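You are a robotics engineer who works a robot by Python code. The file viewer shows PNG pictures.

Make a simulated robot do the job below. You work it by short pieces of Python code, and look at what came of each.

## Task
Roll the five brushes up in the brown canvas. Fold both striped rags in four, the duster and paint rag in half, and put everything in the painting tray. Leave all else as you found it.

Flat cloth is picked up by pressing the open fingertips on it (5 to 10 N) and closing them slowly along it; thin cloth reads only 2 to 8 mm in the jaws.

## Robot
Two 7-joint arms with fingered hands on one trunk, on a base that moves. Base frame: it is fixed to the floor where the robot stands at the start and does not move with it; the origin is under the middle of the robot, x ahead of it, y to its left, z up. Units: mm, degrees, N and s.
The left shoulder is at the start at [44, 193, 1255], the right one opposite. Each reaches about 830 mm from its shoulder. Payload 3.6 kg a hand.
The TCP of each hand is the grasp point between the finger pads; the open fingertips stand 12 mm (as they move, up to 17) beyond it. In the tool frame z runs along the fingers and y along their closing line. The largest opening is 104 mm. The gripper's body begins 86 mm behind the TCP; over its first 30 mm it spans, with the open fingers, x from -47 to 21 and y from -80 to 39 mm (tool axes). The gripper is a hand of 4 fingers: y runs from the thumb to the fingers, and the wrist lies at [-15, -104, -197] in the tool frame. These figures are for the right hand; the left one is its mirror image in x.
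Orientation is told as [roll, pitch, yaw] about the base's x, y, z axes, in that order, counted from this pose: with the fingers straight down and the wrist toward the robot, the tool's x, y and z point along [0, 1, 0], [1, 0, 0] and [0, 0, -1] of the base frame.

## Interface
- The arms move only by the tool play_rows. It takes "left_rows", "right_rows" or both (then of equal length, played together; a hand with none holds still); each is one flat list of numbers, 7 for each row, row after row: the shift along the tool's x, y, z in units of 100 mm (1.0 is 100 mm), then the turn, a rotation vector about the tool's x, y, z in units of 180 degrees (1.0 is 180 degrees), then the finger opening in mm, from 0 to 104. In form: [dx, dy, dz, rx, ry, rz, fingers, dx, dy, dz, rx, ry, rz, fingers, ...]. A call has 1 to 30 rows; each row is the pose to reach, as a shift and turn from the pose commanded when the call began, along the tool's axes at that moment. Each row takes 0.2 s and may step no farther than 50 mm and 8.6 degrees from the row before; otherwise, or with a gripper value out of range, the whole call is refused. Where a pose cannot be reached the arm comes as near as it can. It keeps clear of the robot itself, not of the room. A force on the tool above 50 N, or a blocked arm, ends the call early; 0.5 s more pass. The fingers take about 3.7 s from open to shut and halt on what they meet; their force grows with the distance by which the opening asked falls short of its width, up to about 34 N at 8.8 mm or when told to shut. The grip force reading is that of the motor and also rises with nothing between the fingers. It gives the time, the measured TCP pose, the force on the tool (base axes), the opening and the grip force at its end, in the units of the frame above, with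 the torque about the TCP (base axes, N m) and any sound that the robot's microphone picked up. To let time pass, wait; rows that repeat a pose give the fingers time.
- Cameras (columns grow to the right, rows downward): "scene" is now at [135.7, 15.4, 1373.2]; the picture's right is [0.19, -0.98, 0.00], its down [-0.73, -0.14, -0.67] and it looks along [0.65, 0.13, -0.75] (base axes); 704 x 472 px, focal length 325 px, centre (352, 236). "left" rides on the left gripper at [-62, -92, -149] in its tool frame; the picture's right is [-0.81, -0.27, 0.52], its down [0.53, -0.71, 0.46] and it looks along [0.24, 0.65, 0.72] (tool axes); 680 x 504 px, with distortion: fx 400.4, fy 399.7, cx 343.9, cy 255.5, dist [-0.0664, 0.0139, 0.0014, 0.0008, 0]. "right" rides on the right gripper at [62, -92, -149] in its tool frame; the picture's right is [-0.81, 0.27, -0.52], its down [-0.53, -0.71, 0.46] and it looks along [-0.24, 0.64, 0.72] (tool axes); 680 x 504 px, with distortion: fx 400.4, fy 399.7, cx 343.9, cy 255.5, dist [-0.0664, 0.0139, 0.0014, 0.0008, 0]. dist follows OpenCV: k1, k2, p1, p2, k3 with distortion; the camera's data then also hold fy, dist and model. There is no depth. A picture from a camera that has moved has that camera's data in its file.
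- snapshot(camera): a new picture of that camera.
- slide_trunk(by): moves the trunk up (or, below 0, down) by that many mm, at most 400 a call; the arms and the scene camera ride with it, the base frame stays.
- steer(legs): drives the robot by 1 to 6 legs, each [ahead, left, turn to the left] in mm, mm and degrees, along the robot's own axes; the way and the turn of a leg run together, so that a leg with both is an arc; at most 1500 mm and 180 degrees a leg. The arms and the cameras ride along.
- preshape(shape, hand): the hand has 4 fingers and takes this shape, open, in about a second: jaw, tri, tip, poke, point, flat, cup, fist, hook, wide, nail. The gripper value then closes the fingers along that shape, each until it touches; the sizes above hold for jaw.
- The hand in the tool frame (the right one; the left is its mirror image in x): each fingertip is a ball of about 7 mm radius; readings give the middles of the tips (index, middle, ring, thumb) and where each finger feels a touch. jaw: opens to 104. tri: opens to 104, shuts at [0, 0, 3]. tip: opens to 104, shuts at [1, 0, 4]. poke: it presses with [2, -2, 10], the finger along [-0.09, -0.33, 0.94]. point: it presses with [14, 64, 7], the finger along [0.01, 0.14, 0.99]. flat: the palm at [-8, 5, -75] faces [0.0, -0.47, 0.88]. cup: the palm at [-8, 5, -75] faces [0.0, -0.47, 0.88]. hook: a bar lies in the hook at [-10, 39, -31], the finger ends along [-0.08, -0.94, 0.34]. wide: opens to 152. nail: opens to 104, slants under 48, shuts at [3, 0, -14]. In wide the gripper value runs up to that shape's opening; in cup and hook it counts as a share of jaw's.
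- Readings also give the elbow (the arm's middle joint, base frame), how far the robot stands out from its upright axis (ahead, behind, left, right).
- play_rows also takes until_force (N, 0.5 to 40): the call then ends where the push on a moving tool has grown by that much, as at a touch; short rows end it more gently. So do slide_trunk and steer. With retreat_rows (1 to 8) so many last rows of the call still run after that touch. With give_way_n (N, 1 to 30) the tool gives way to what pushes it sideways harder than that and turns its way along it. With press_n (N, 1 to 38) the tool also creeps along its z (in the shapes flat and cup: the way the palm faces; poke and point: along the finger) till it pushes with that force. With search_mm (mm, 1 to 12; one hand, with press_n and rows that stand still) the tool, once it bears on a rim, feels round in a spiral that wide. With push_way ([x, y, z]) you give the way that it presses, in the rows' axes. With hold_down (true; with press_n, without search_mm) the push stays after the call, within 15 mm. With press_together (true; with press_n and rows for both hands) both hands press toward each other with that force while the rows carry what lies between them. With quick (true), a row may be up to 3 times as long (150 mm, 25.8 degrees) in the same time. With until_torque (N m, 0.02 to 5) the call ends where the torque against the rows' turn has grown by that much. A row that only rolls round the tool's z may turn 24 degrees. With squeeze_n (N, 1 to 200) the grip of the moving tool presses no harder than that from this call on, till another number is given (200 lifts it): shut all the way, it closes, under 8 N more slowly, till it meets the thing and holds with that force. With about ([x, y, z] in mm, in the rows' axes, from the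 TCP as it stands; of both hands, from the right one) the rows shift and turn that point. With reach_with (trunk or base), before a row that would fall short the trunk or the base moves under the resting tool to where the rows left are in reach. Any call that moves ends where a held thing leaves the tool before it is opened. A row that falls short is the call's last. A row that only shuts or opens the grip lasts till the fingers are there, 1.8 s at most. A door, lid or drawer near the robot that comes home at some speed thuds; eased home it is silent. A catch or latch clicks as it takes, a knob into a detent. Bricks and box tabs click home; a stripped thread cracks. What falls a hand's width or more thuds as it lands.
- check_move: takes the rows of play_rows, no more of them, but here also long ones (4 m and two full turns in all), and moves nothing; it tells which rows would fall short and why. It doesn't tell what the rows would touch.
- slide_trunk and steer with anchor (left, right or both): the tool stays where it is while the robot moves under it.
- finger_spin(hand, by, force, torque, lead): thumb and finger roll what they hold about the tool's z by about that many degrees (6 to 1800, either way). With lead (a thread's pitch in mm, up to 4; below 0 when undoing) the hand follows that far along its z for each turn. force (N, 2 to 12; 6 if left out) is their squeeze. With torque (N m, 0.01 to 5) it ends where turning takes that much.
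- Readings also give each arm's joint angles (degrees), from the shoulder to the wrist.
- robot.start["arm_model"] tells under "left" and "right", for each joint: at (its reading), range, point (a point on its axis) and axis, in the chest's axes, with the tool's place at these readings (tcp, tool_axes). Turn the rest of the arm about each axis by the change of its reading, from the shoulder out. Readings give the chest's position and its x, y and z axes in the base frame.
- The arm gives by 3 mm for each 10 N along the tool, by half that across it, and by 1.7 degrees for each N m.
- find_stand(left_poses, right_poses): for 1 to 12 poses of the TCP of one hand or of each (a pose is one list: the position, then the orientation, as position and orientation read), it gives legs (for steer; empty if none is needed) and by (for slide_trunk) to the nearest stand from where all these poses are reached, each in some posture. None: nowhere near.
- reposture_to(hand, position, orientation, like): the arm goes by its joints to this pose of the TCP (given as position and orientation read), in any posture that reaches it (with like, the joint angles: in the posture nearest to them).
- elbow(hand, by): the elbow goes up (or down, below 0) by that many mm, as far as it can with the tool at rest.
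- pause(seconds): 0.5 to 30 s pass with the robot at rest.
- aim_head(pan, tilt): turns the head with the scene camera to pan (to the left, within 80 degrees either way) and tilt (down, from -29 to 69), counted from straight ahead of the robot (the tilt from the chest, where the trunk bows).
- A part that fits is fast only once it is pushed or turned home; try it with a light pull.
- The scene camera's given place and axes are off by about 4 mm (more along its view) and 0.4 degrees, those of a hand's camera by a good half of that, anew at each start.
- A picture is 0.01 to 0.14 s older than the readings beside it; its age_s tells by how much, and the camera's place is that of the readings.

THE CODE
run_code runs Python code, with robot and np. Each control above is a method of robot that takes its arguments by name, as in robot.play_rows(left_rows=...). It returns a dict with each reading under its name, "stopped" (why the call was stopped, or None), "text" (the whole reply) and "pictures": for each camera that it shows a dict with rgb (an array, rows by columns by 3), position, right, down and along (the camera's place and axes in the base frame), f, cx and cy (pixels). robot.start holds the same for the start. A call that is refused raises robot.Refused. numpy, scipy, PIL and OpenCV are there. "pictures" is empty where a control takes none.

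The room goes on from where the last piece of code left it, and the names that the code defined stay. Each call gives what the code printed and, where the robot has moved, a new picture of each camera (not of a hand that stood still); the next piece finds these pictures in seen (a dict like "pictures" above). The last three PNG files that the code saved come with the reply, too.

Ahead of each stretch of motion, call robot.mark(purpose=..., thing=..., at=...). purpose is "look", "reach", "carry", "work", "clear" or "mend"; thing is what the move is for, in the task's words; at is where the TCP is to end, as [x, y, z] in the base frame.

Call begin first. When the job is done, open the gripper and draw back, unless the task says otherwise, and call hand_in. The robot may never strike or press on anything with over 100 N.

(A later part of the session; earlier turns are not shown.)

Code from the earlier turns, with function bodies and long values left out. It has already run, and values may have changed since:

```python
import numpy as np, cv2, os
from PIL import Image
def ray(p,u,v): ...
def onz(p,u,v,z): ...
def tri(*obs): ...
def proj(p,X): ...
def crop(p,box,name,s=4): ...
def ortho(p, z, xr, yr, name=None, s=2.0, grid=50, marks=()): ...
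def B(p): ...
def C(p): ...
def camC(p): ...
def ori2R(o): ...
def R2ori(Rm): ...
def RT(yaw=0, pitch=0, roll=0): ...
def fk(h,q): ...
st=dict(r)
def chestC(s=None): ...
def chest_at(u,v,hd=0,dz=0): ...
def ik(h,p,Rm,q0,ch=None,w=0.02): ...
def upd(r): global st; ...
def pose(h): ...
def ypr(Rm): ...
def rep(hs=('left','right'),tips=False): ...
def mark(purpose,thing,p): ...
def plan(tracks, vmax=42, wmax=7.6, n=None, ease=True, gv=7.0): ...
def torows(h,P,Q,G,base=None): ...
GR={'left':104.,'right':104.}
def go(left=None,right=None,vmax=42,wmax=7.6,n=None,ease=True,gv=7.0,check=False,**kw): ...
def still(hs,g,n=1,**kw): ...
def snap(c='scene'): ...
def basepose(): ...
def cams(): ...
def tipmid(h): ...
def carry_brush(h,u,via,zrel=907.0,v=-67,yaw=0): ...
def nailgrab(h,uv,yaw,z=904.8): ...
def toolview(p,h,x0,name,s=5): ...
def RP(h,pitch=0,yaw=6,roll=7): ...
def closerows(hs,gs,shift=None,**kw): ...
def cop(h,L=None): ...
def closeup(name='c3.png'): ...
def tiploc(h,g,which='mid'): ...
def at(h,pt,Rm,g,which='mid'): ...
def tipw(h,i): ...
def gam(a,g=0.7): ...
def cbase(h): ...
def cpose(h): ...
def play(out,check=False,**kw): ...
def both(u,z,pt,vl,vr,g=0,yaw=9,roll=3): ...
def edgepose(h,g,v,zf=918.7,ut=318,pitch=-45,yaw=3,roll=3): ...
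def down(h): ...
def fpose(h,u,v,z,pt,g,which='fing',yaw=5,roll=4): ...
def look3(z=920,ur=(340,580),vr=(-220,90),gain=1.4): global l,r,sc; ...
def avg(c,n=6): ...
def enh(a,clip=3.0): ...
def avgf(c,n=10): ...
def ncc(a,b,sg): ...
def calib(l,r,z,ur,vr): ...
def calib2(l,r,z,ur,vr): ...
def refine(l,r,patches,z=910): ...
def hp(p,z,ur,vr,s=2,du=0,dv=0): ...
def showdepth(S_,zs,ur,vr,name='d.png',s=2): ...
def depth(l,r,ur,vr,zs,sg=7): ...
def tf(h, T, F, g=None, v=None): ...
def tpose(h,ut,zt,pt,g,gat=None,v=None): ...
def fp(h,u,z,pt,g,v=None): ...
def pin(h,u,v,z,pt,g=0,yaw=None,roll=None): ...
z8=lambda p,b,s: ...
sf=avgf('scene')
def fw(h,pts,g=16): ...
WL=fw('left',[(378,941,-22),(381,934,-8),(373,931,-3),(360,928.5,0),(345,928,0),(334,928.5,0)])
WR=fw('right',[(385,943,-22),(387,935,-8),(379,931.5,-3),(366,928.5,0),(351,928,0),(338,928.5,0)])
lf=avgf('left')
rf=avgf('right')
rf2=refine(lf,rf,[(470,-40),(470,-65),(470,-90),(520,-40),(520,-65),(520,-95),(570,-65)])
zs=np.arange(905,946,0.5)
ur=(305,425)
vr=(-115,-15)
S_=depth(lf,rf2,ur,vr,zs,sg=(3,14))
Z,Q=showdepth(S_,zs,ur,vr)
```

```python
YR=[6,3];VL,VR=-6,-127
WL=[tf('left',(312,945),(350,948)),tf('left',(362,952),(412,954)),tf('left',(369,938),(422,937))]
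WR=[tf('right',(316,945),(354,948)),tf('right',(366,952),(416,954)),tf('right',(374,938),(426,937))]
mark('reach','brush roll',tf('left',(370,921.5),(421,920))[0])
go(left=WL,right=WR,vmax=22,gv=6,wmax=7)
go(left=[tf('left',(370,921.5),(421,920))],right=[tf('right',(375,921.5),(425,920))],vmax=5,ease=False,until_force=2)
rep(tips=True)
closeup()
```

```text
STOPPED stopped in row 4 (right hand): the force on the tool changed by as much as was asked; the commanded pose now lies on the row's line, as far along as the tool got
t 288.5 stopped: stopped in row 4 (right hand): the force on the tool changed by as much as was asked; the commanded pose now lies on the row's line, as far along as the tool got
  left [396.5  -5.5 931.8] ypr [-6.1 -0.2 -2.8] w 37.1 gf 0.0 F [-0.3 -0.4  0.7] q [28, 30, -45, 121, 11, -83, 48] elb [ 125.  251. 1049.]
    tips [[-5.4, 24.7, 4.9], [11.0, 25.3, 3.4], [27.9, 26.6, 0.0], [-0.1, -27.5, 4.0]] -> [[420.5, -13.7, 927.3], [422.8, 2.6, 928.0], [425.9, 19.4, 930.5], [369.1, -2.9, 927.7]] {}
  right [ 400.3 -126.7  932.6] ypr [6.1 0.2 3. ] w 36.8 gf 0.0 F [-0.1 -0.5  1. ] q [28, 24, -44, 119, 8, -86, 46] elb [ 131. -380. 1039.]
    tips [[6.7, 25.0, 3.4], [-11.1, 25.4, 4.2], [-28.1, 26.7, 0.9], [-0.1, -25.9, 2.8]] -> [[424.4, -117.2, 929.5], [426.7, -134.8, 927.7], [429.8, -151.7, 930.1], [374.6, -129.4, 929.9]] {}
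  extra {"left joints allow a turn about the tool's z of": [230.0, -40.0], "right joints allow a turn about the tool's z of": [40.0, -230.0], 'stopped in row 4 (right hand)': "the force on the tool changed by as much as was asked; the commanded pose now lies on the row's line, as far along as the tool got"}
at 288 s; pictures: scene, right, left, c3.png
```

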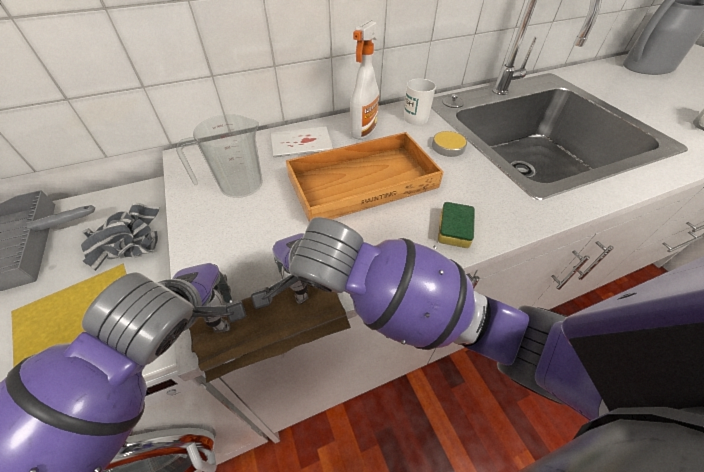

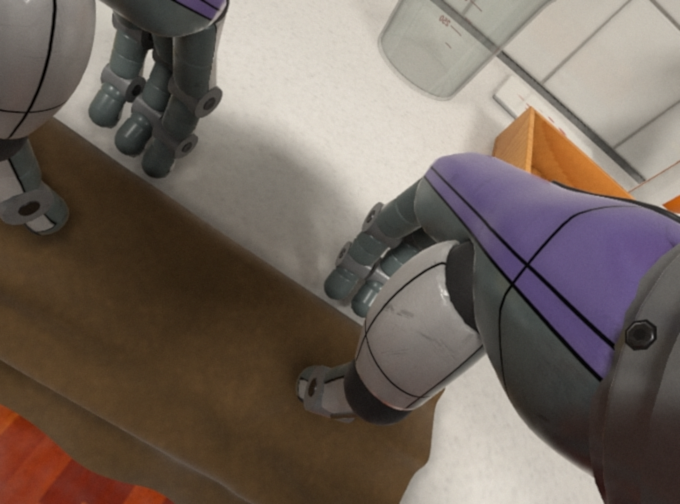

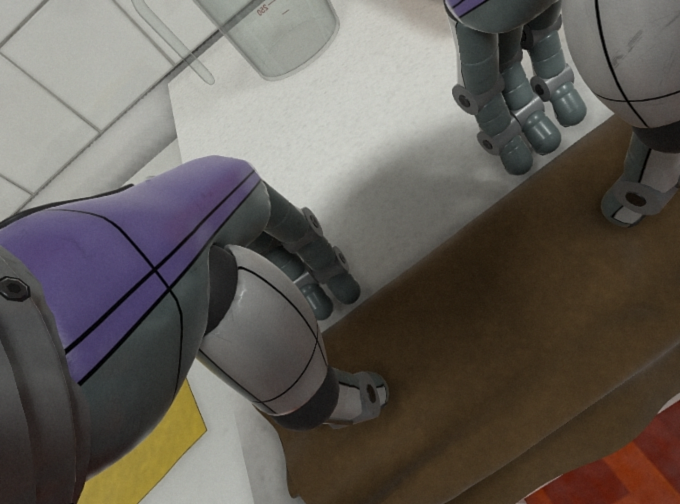

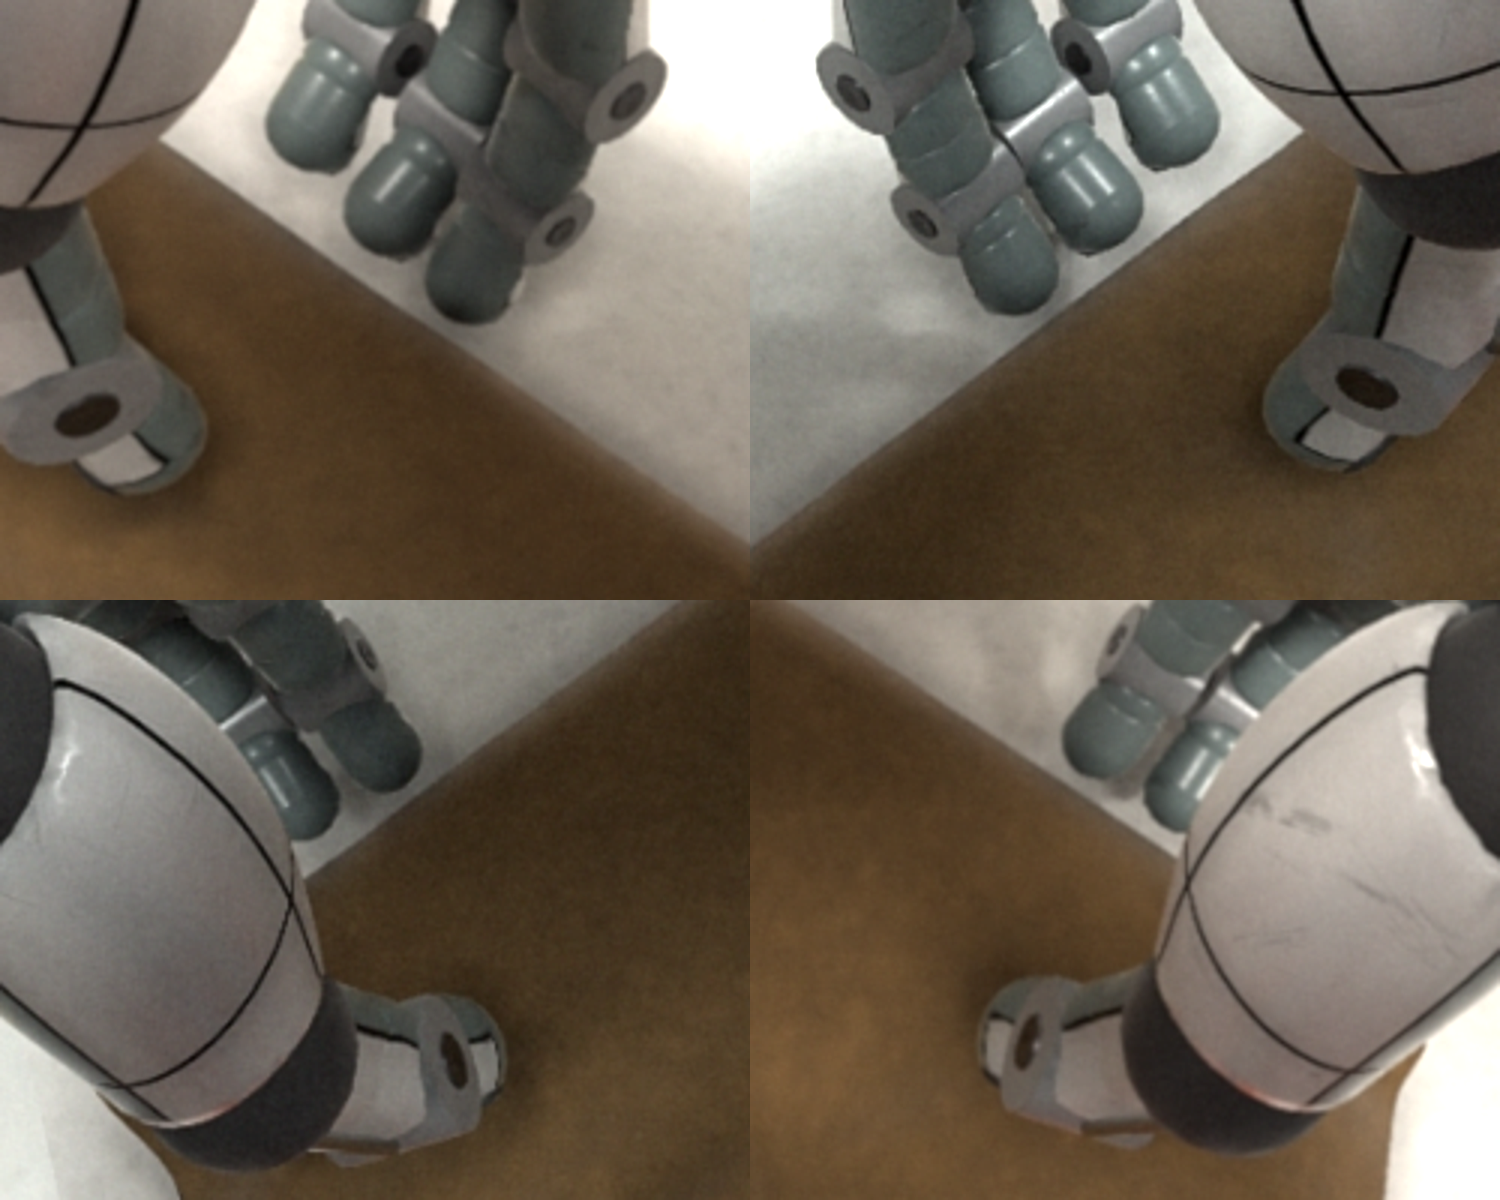

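```python
WL=[tf('left',(359,928),(420,925)),tf('left',(356,921.3),(419,919.5))]
WR=[tf('right',(364,930),(424,925)),tf('right',(360,921.3),(423,919.5))]
mark('reach','brush roll',WL[-1][0])
go(left=WL,right=WR,vmax=5,gv=5,ease=False,until_force=3)
rep(tips=True)
WL=[tf('left',(365,921.3),(413,919.8)),tf('left',(371,921.3),(408,920))]
WR=[tf('right',(369,921.3),(417,919.8)),tf('right',(375,921.3),(412,920))]
if not st['stopped']:
    go(left=WL,right=WR,vmax=5,gv=4.5,ease=False,squeeze_n=8)
    still(['left','right'],14,3)
    rep(tips=True)
closeup()
```

```text
t 289.8 stopped: None
  left [387.3  -6.4 924.7] ypr [-6.2  0.6 -3.2] w 47.2 gf 0.2 F [-0.1 -0.3  0.9] q [26, 30, -45, 122, 10, -83, 48] elb [ 118.  252. 1047.]
    tips [[-6.1, 30.8, 3.8], [11.4, 31.5, 3.7], [27.0, 31.9, 0.4], [0.1, -32.4, 2.9]] -> [[417.2, -16.0, 920.9], [419.7, 1.3, 920.0], [421.9, 16.9, 922.5], [355.0, -3.0, 922.1]] {}
  right [ 391.6 -127.2  924. ] ypr [6.  0.5 3. ] w 47.6 gf 0.1 F [ 0.3 -0.2  0.3] q [26, 25, -45, 120, 7, -85, 47] elb [ 123. -381. 1036.]
    tips [[5.8, 30.3, 4.4], [-11.4, 30.6, 4.0], [-27.8, 31.4, 0.3], [0.0, -32.2, 2.4]] -> [[421.0, -118.0, 919.6], [423.1, -135.1, 919.1], [425.7, -151.5, 922.0], [359.5, -130.4, 921.9]] {}
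  extra {"left joints allow a turn about the tool's z of": [230.0, -40.0], "right joints allow a turn about the tool's z of": [40.0, -230.0]}
t 292.1 stopped: None
  left [389.7  -6.5 926.4] ypr [-5.6  0.2 -3.5] w 37.1 gf 5.0 F [-0.5  0.1  6.9] q [26, 30, -45, 122, 10, -83, 48] elb [ 119.  252. 1047.]
    tips [[-6.1, 25.7, 4.0], [10.1, 24.3, 1.9], [27.5, 20.7, 0.1], [-1.3, -24.4, 2.7]] -> [[414.6, -15.3, 922.7], [414.8, 1.1, 923.8], [412.9, 18.8, 924.5], [365.2, -5.6, 923.9]] {'left_touch': [[-6.8, 20.3, 3.8], [10.4, 17.8, 3.9], None, [4.3, -26.8, 10.7]]}
  right [ 393.1 -127.3  924. ] ypr [ 6.1 -0.2  3.2] w 40.2 gf 8.1 F [-0.8 -0.3  1.1] q [26, 25, -45, 120, 7, -84, 47] elb [ 121. -383. 1036.]
    tips [[5.6, 26.8, 4.1], [-10.6, 27.4, 4.2], [-26.5, 23.8, 0.7], [1.0, -26.9, 2.9]] -> [[419.1, -118.7, 920.3], [421.5, -134.7, 919.3], [419.6, -151.1, 921.9], [366.2, -129.0, 921.1]] {'right_touch': [[7.2, 21.4, 3.4], [-11.3, 20.9, 4.9], [-26.5, 18.6, 1.4], [0.5, -20.6, 4.0]]}
  extra {'left_mean force': [-0.62, -0.28, 6.98], 'right_mean force': [-0.66, -0.63, 0.92], "left joints allow a turn about the tool's z of": [230.0, -40.0], "right joints allow a turn about the tool's z of": [40.0, -230.0]}
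at 293 s; pictures: scene, right, left, c3.png
```

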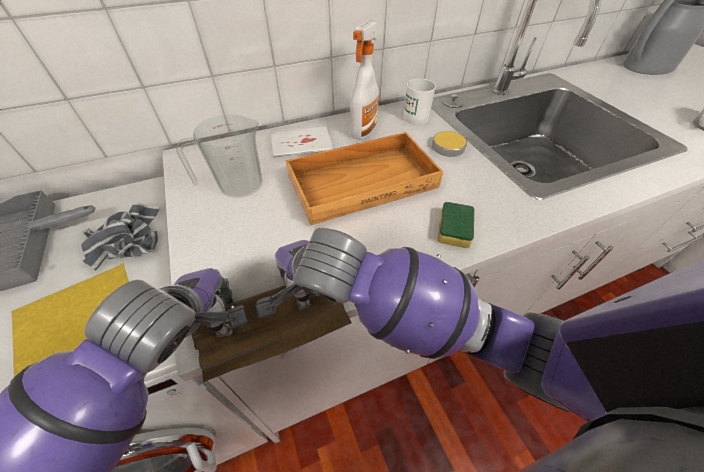

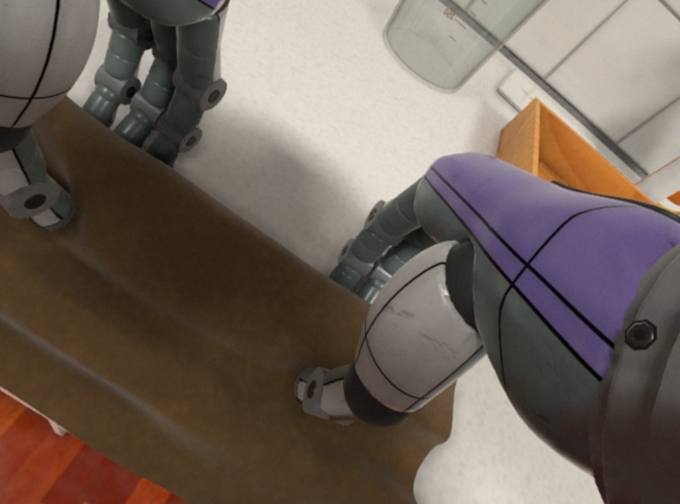

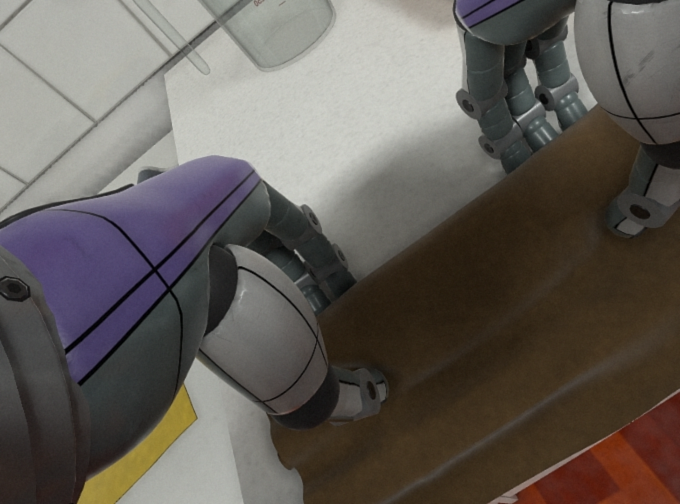

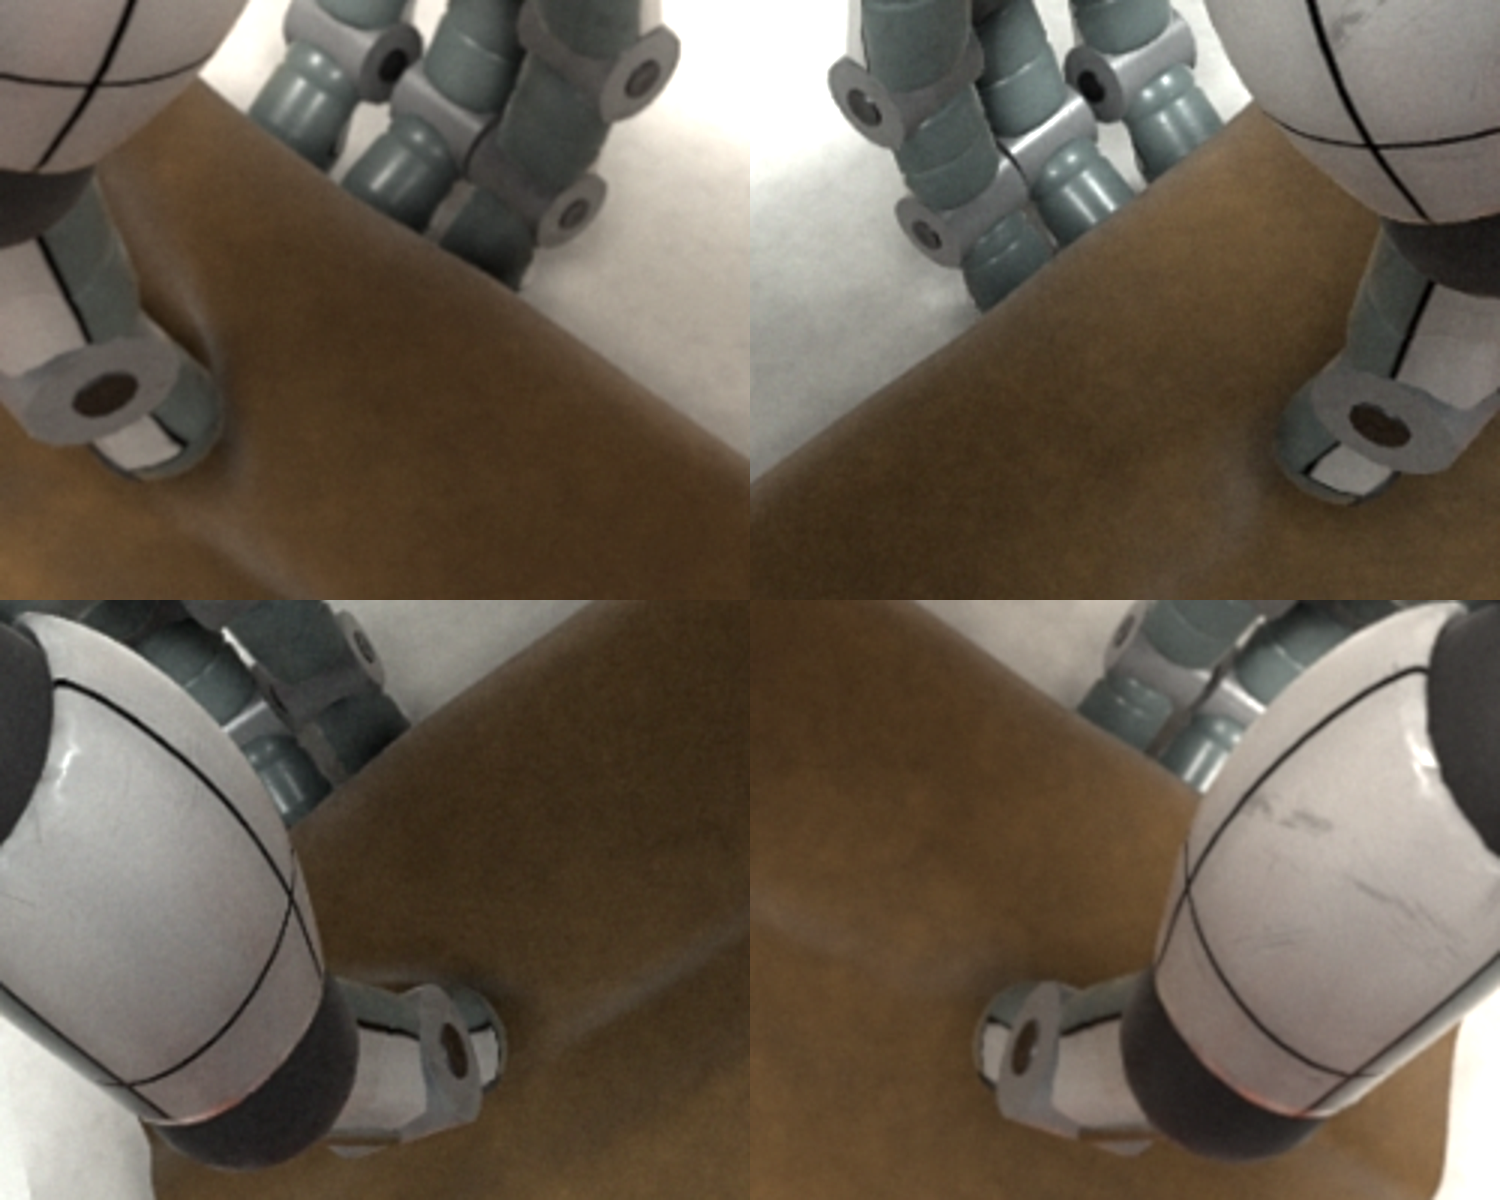

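```python
def rollpose(h,u,z,pt,g=10,v=None):
    v=(VL if h=='left' else VR) if v is None else v
    Rm=RP(h,pt,*YR);return (np.array([u,v,z])-Rm@np.array([0,0,3.]),Rm,g)
VL,VR=-6.5,-127.3
mark('work','brush roll',(395,-6,935))
W={'left':[rollpose('left',390,923.5,2),rollpose('left',394,927,12)],'right':[rollpose('right',393,922.5,2),rollpose('right',396,927,12)]}
go(**W,vmax=2,wmax=3,gv=10,ease=False,squeeze_n=14)
still(['left','right'],10,3)
rep(tips=True)
closeup()
```

```text
t 295.4 stopped: None
  left [394.7  -5.8 931.8] ypr [-6.1 11.6 -3.9] w 8.4 gf 3.4 F [-0.9 -0.6  0.2] q [33, 26, -42, 115, 23, -92, 44] elb [ 153.  235. 1055.]
    tips [[-6.2, 10.3, 3.8], [11.4, 9.3, 3.4], [28.9, 7.5, 1.0], [-0.4, -5.7, 1.0]] -> [[403.4, -13.2, 926.4], [404.1, 4.4, 925.8], [404.5, 22.1, 927.4], [388.9, -5.6, 932.0]] {'left_touch': [None, None, None, [-0.9, -0.6, -4.7]]}
  right [ 396.9 -126.2  930.3] ypr [ 5.8 11.6  4.2] w 10.8 gf 5.2 F [0.3 0.3 1.6] q [32, 21, -41, 113, 19, -94, 43] elb [ 155. -363. 1044.]
    tips [[6.4, 12.6, 4.2], [-10.6, 10.5, 3.1], [-26.8, 19.2, -0.5], [1.5, -5.9, 1.4]] -> [[407.8, -118.4, 924.1], [407.4, -135.6, 924.4], [418.0, -151.0, 925.0], [390.7, -125.3, 930.2]] {'right_touch': [[6.4, 8.8, -3.0], None, None, None]}
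  extra {'left_mean force': [-0.19, -0.12, 0.25], 'right_mean force': [0.08, -0.22, 0.6], "left joints allow a turn about the tool's z of": [210.0, -40.0], "right joints allow a turn about the tool's z of": [30.0, -210.0]}
at 296 s; pictures: scene, right, left, c3.png
```

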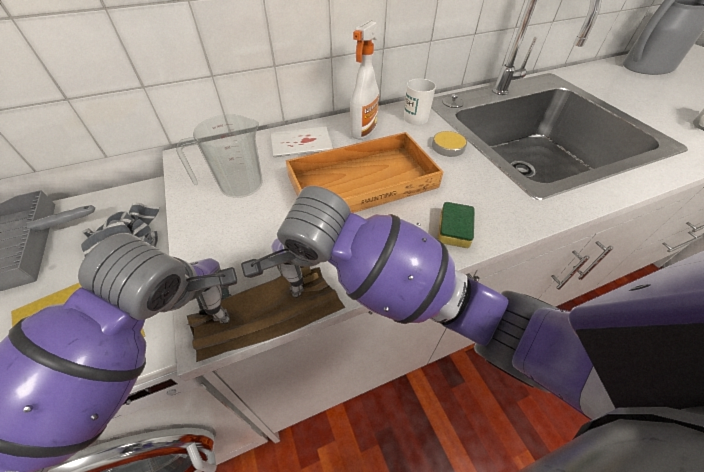

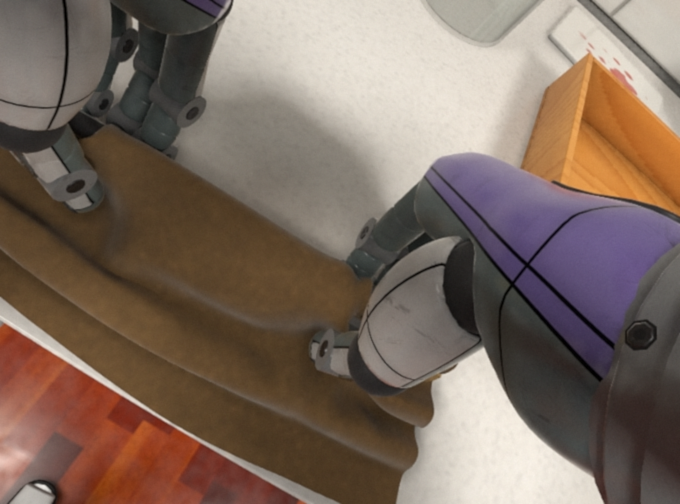

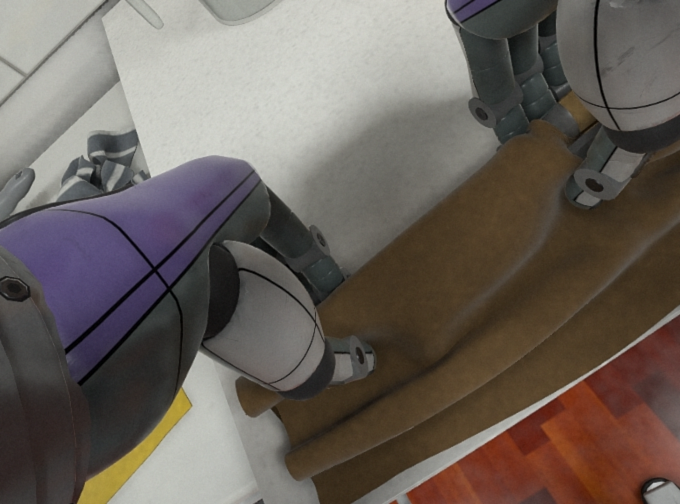

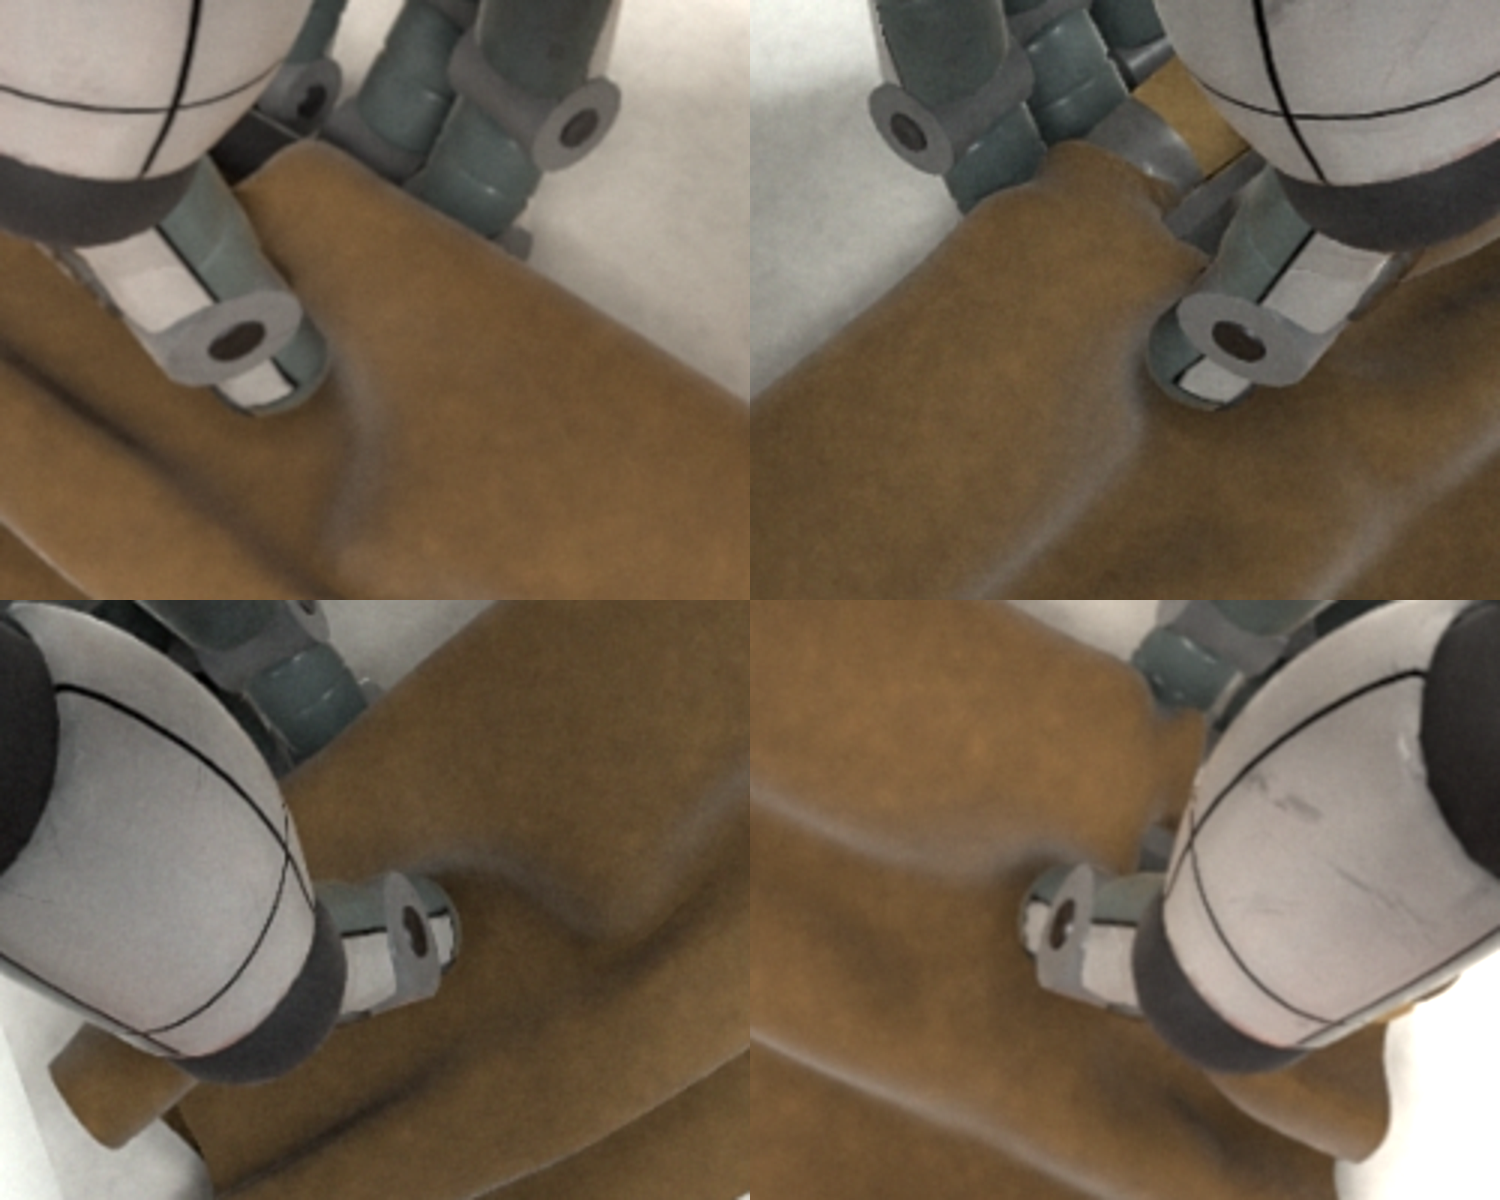

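```python
lf=avgf('left');rf=avgf('right');sf=avgf('scene')
Image.fromarray(np.hstack([z8(rf,(20,70,200,240),5),z8(lf,(470,60,650,230),5)])).save('a.png')
Image.fromarray(np.hstack([z8(lf,(220,260,420,504),4),z8(rf,(280,230,480,474),4)])).save('b.png')
Image.fromarray(z8(sf,(170,255,360,380),8)).save('c.png')
```

```text
at 297 s; pictures: a.png, b.png, c.png
```

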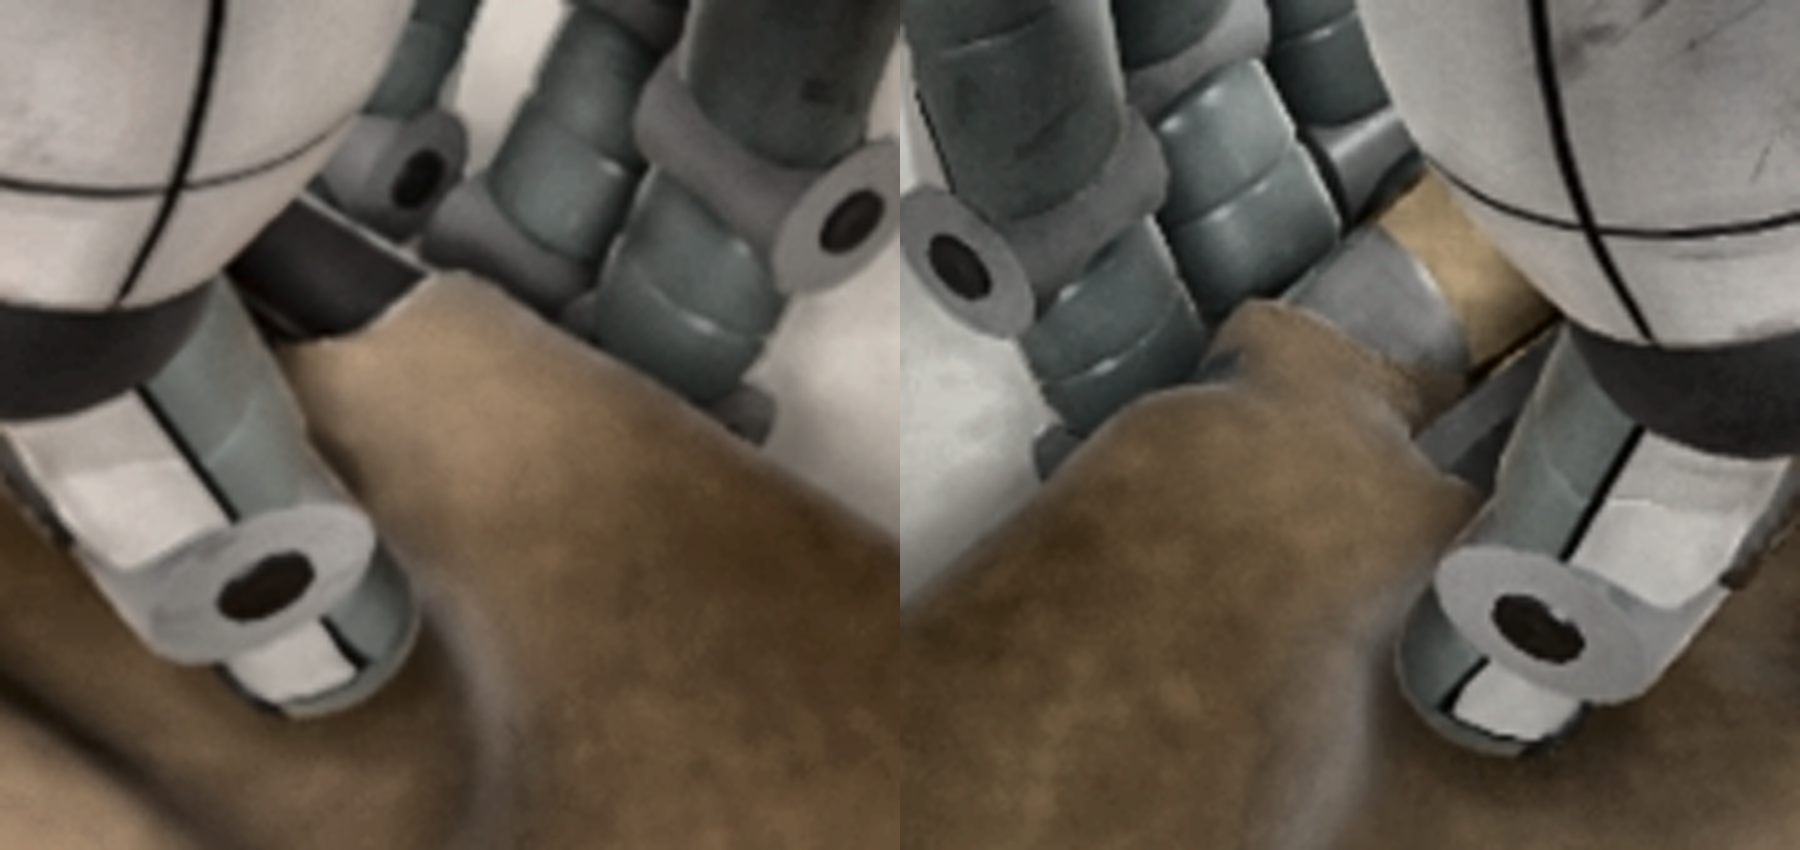

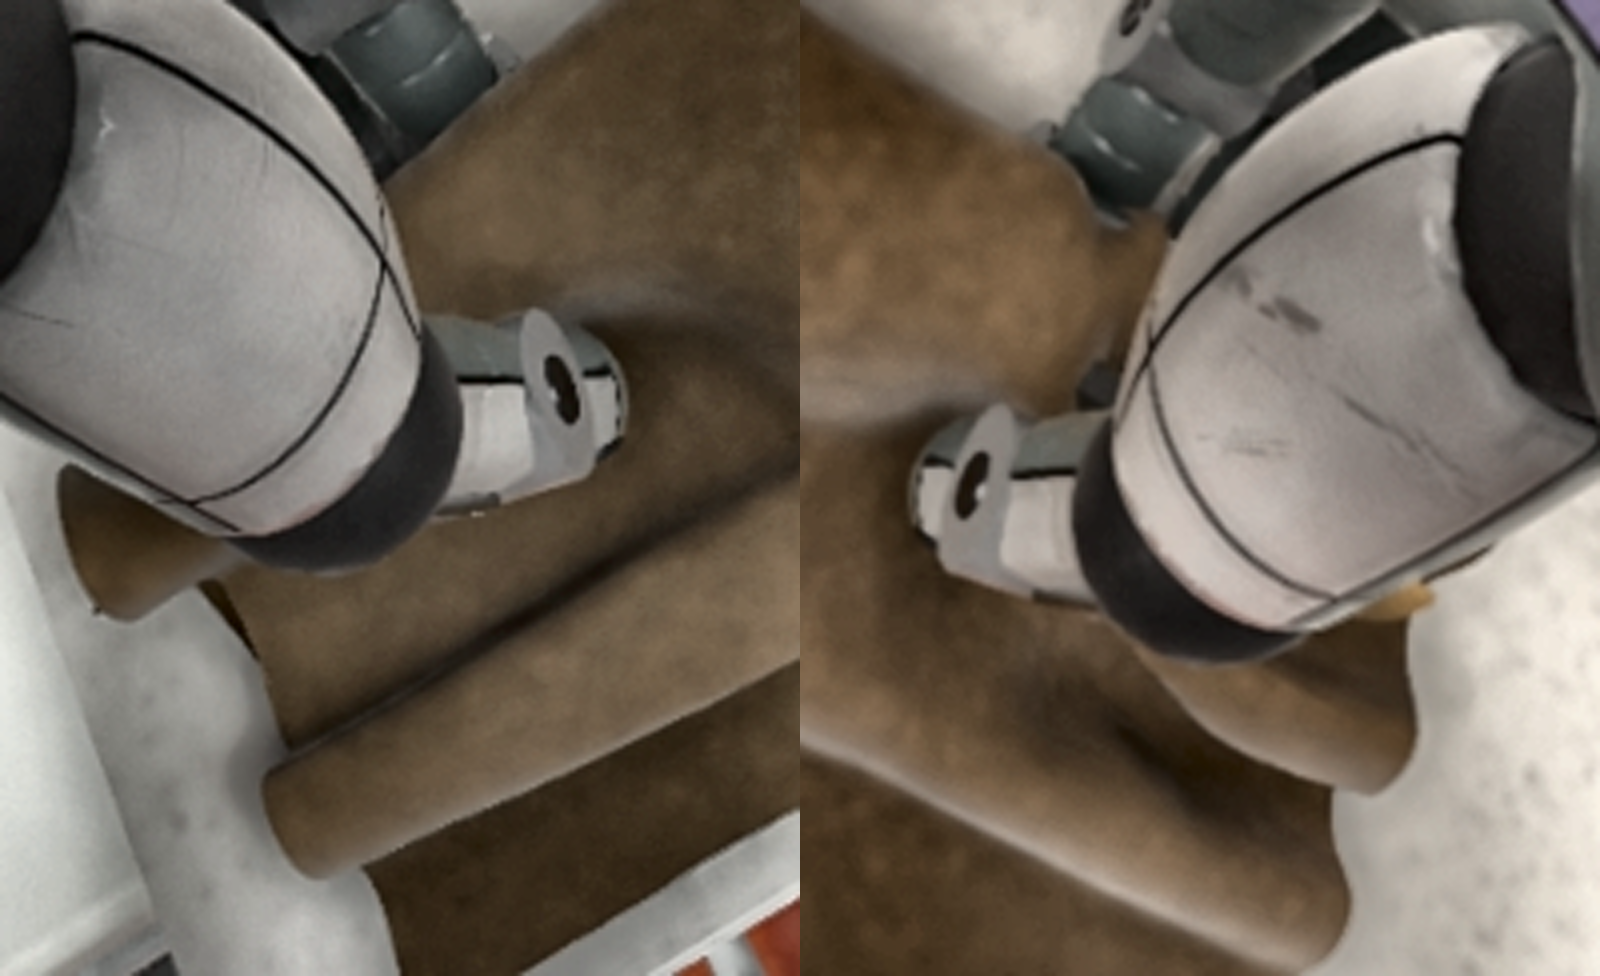

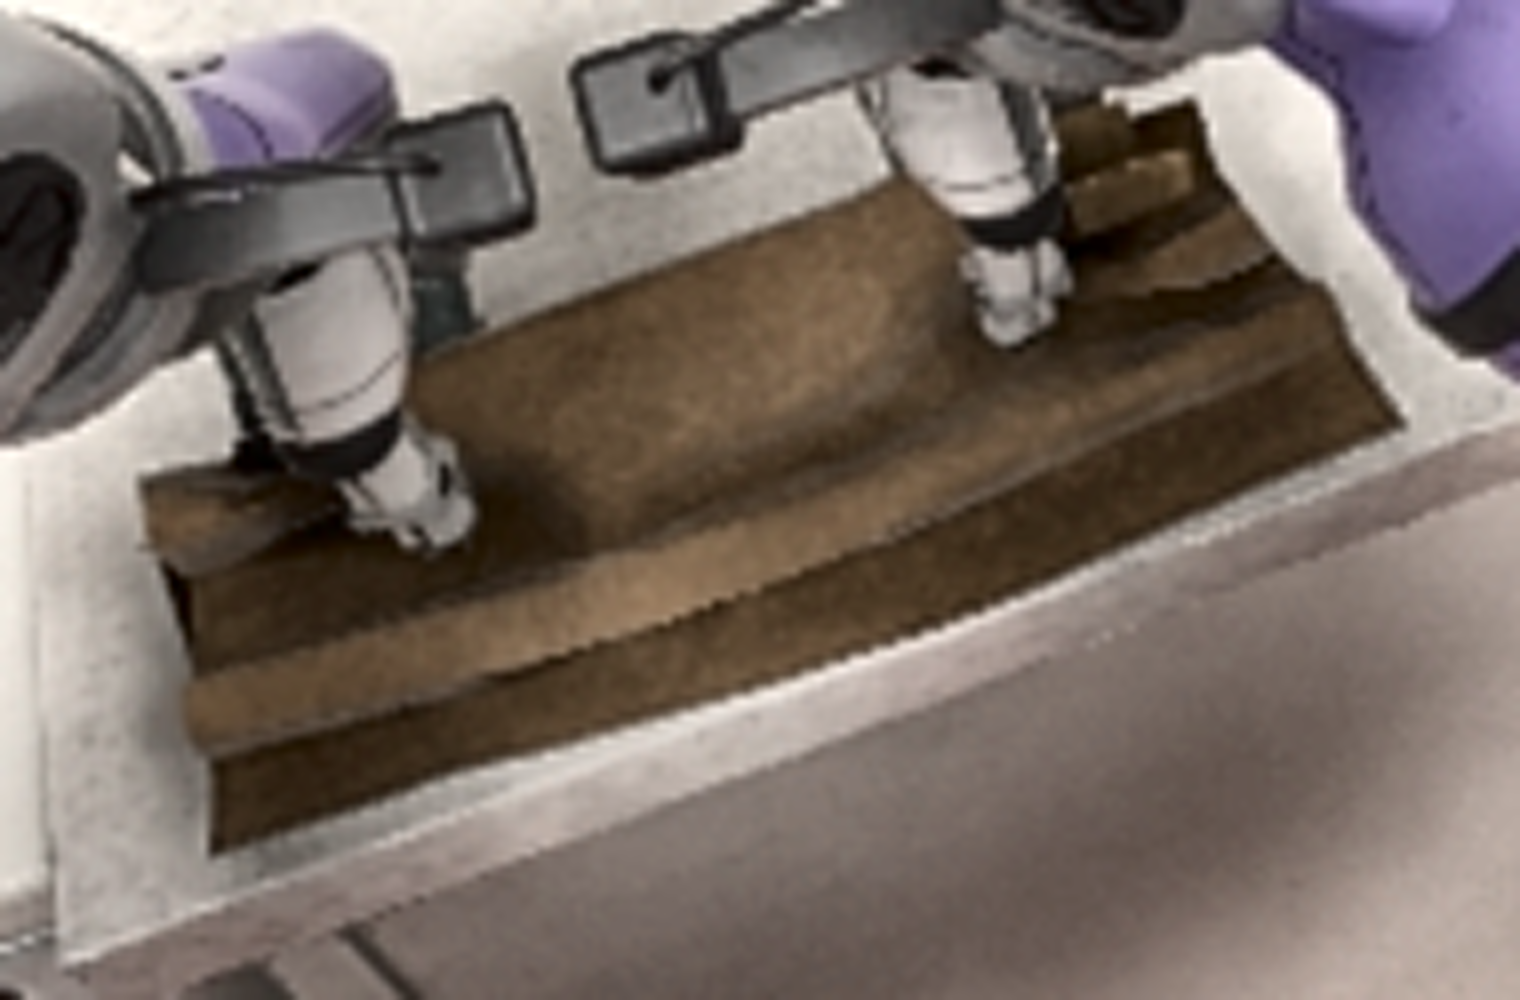

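```python
GR['left']=9;GR['right']=11
W={'left':[rollpose('left',395,925,10,g=18),rollpose('left',396,926,10,g=46),rollpose('left',398,962,14,g=50)],
   'right':[rollpose('right',397,925,10,g=18),rollpose('right',398,926,10,g=46),rollpose('right',400,962,14,g=50)]}
mark('mend','brush roll',W['left'][-1][0])
go(**W,vmax=10,wmax=5,gv=5,ease=False)
rep(tips=True)
look3(925,ur=(300,480))
closeup()
```

```text
t 300.9 stopped: None
  left [398.4  -6.4 964.2] ypr [-6.2 14.  -4.6] w 49.0 gf 0.1 F [-0.4  0.1  0.5] q [37, 25, -40, 116, 28, -99, 44] elb [ 172.  229. 1063.]
    tips [[-5.8, 32.3, 3.0], [10.7, 31.3, 3.8], [27.1, 32.2, -0.6], [-0.7, -31.9, 2.5]] -> [[428.3, -15.7, 953.9], [428.6, 0.7, 952.1], [432.0, 17.1, 954.9], [366.9, -3.9, 969.6]] {}
  right [ 401.4 -127.8  964.7] ypr [ 6.3 14.   4.2] w 48.6 gf 0.0 F [ 0.  -0.2  0. ] q [36, 20, -39, 114, 24, -101, 42] elb [ 176. -356. 1054.]
    tips [[6.1, 32.3, 3.7], [-11.4, 32.1, 4.0], [-27.6, 31.7, 0.3], [-0.1, -32.8, 2.5]] -> [[431.0, -118.1, 953.7], [432.4, -135.5, 952.3], [434.4, -151.8, 954.8], [369.1, -131.2, 970.2]] {}
  extra {"left joints allow a turn about the tool's z of": [210.0, -30.0], "right joints allow a turn about the tool's z of": [30.0, -210.0]}
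at 301 s; pictures: scene, right, left, l3.png, c3.png
```

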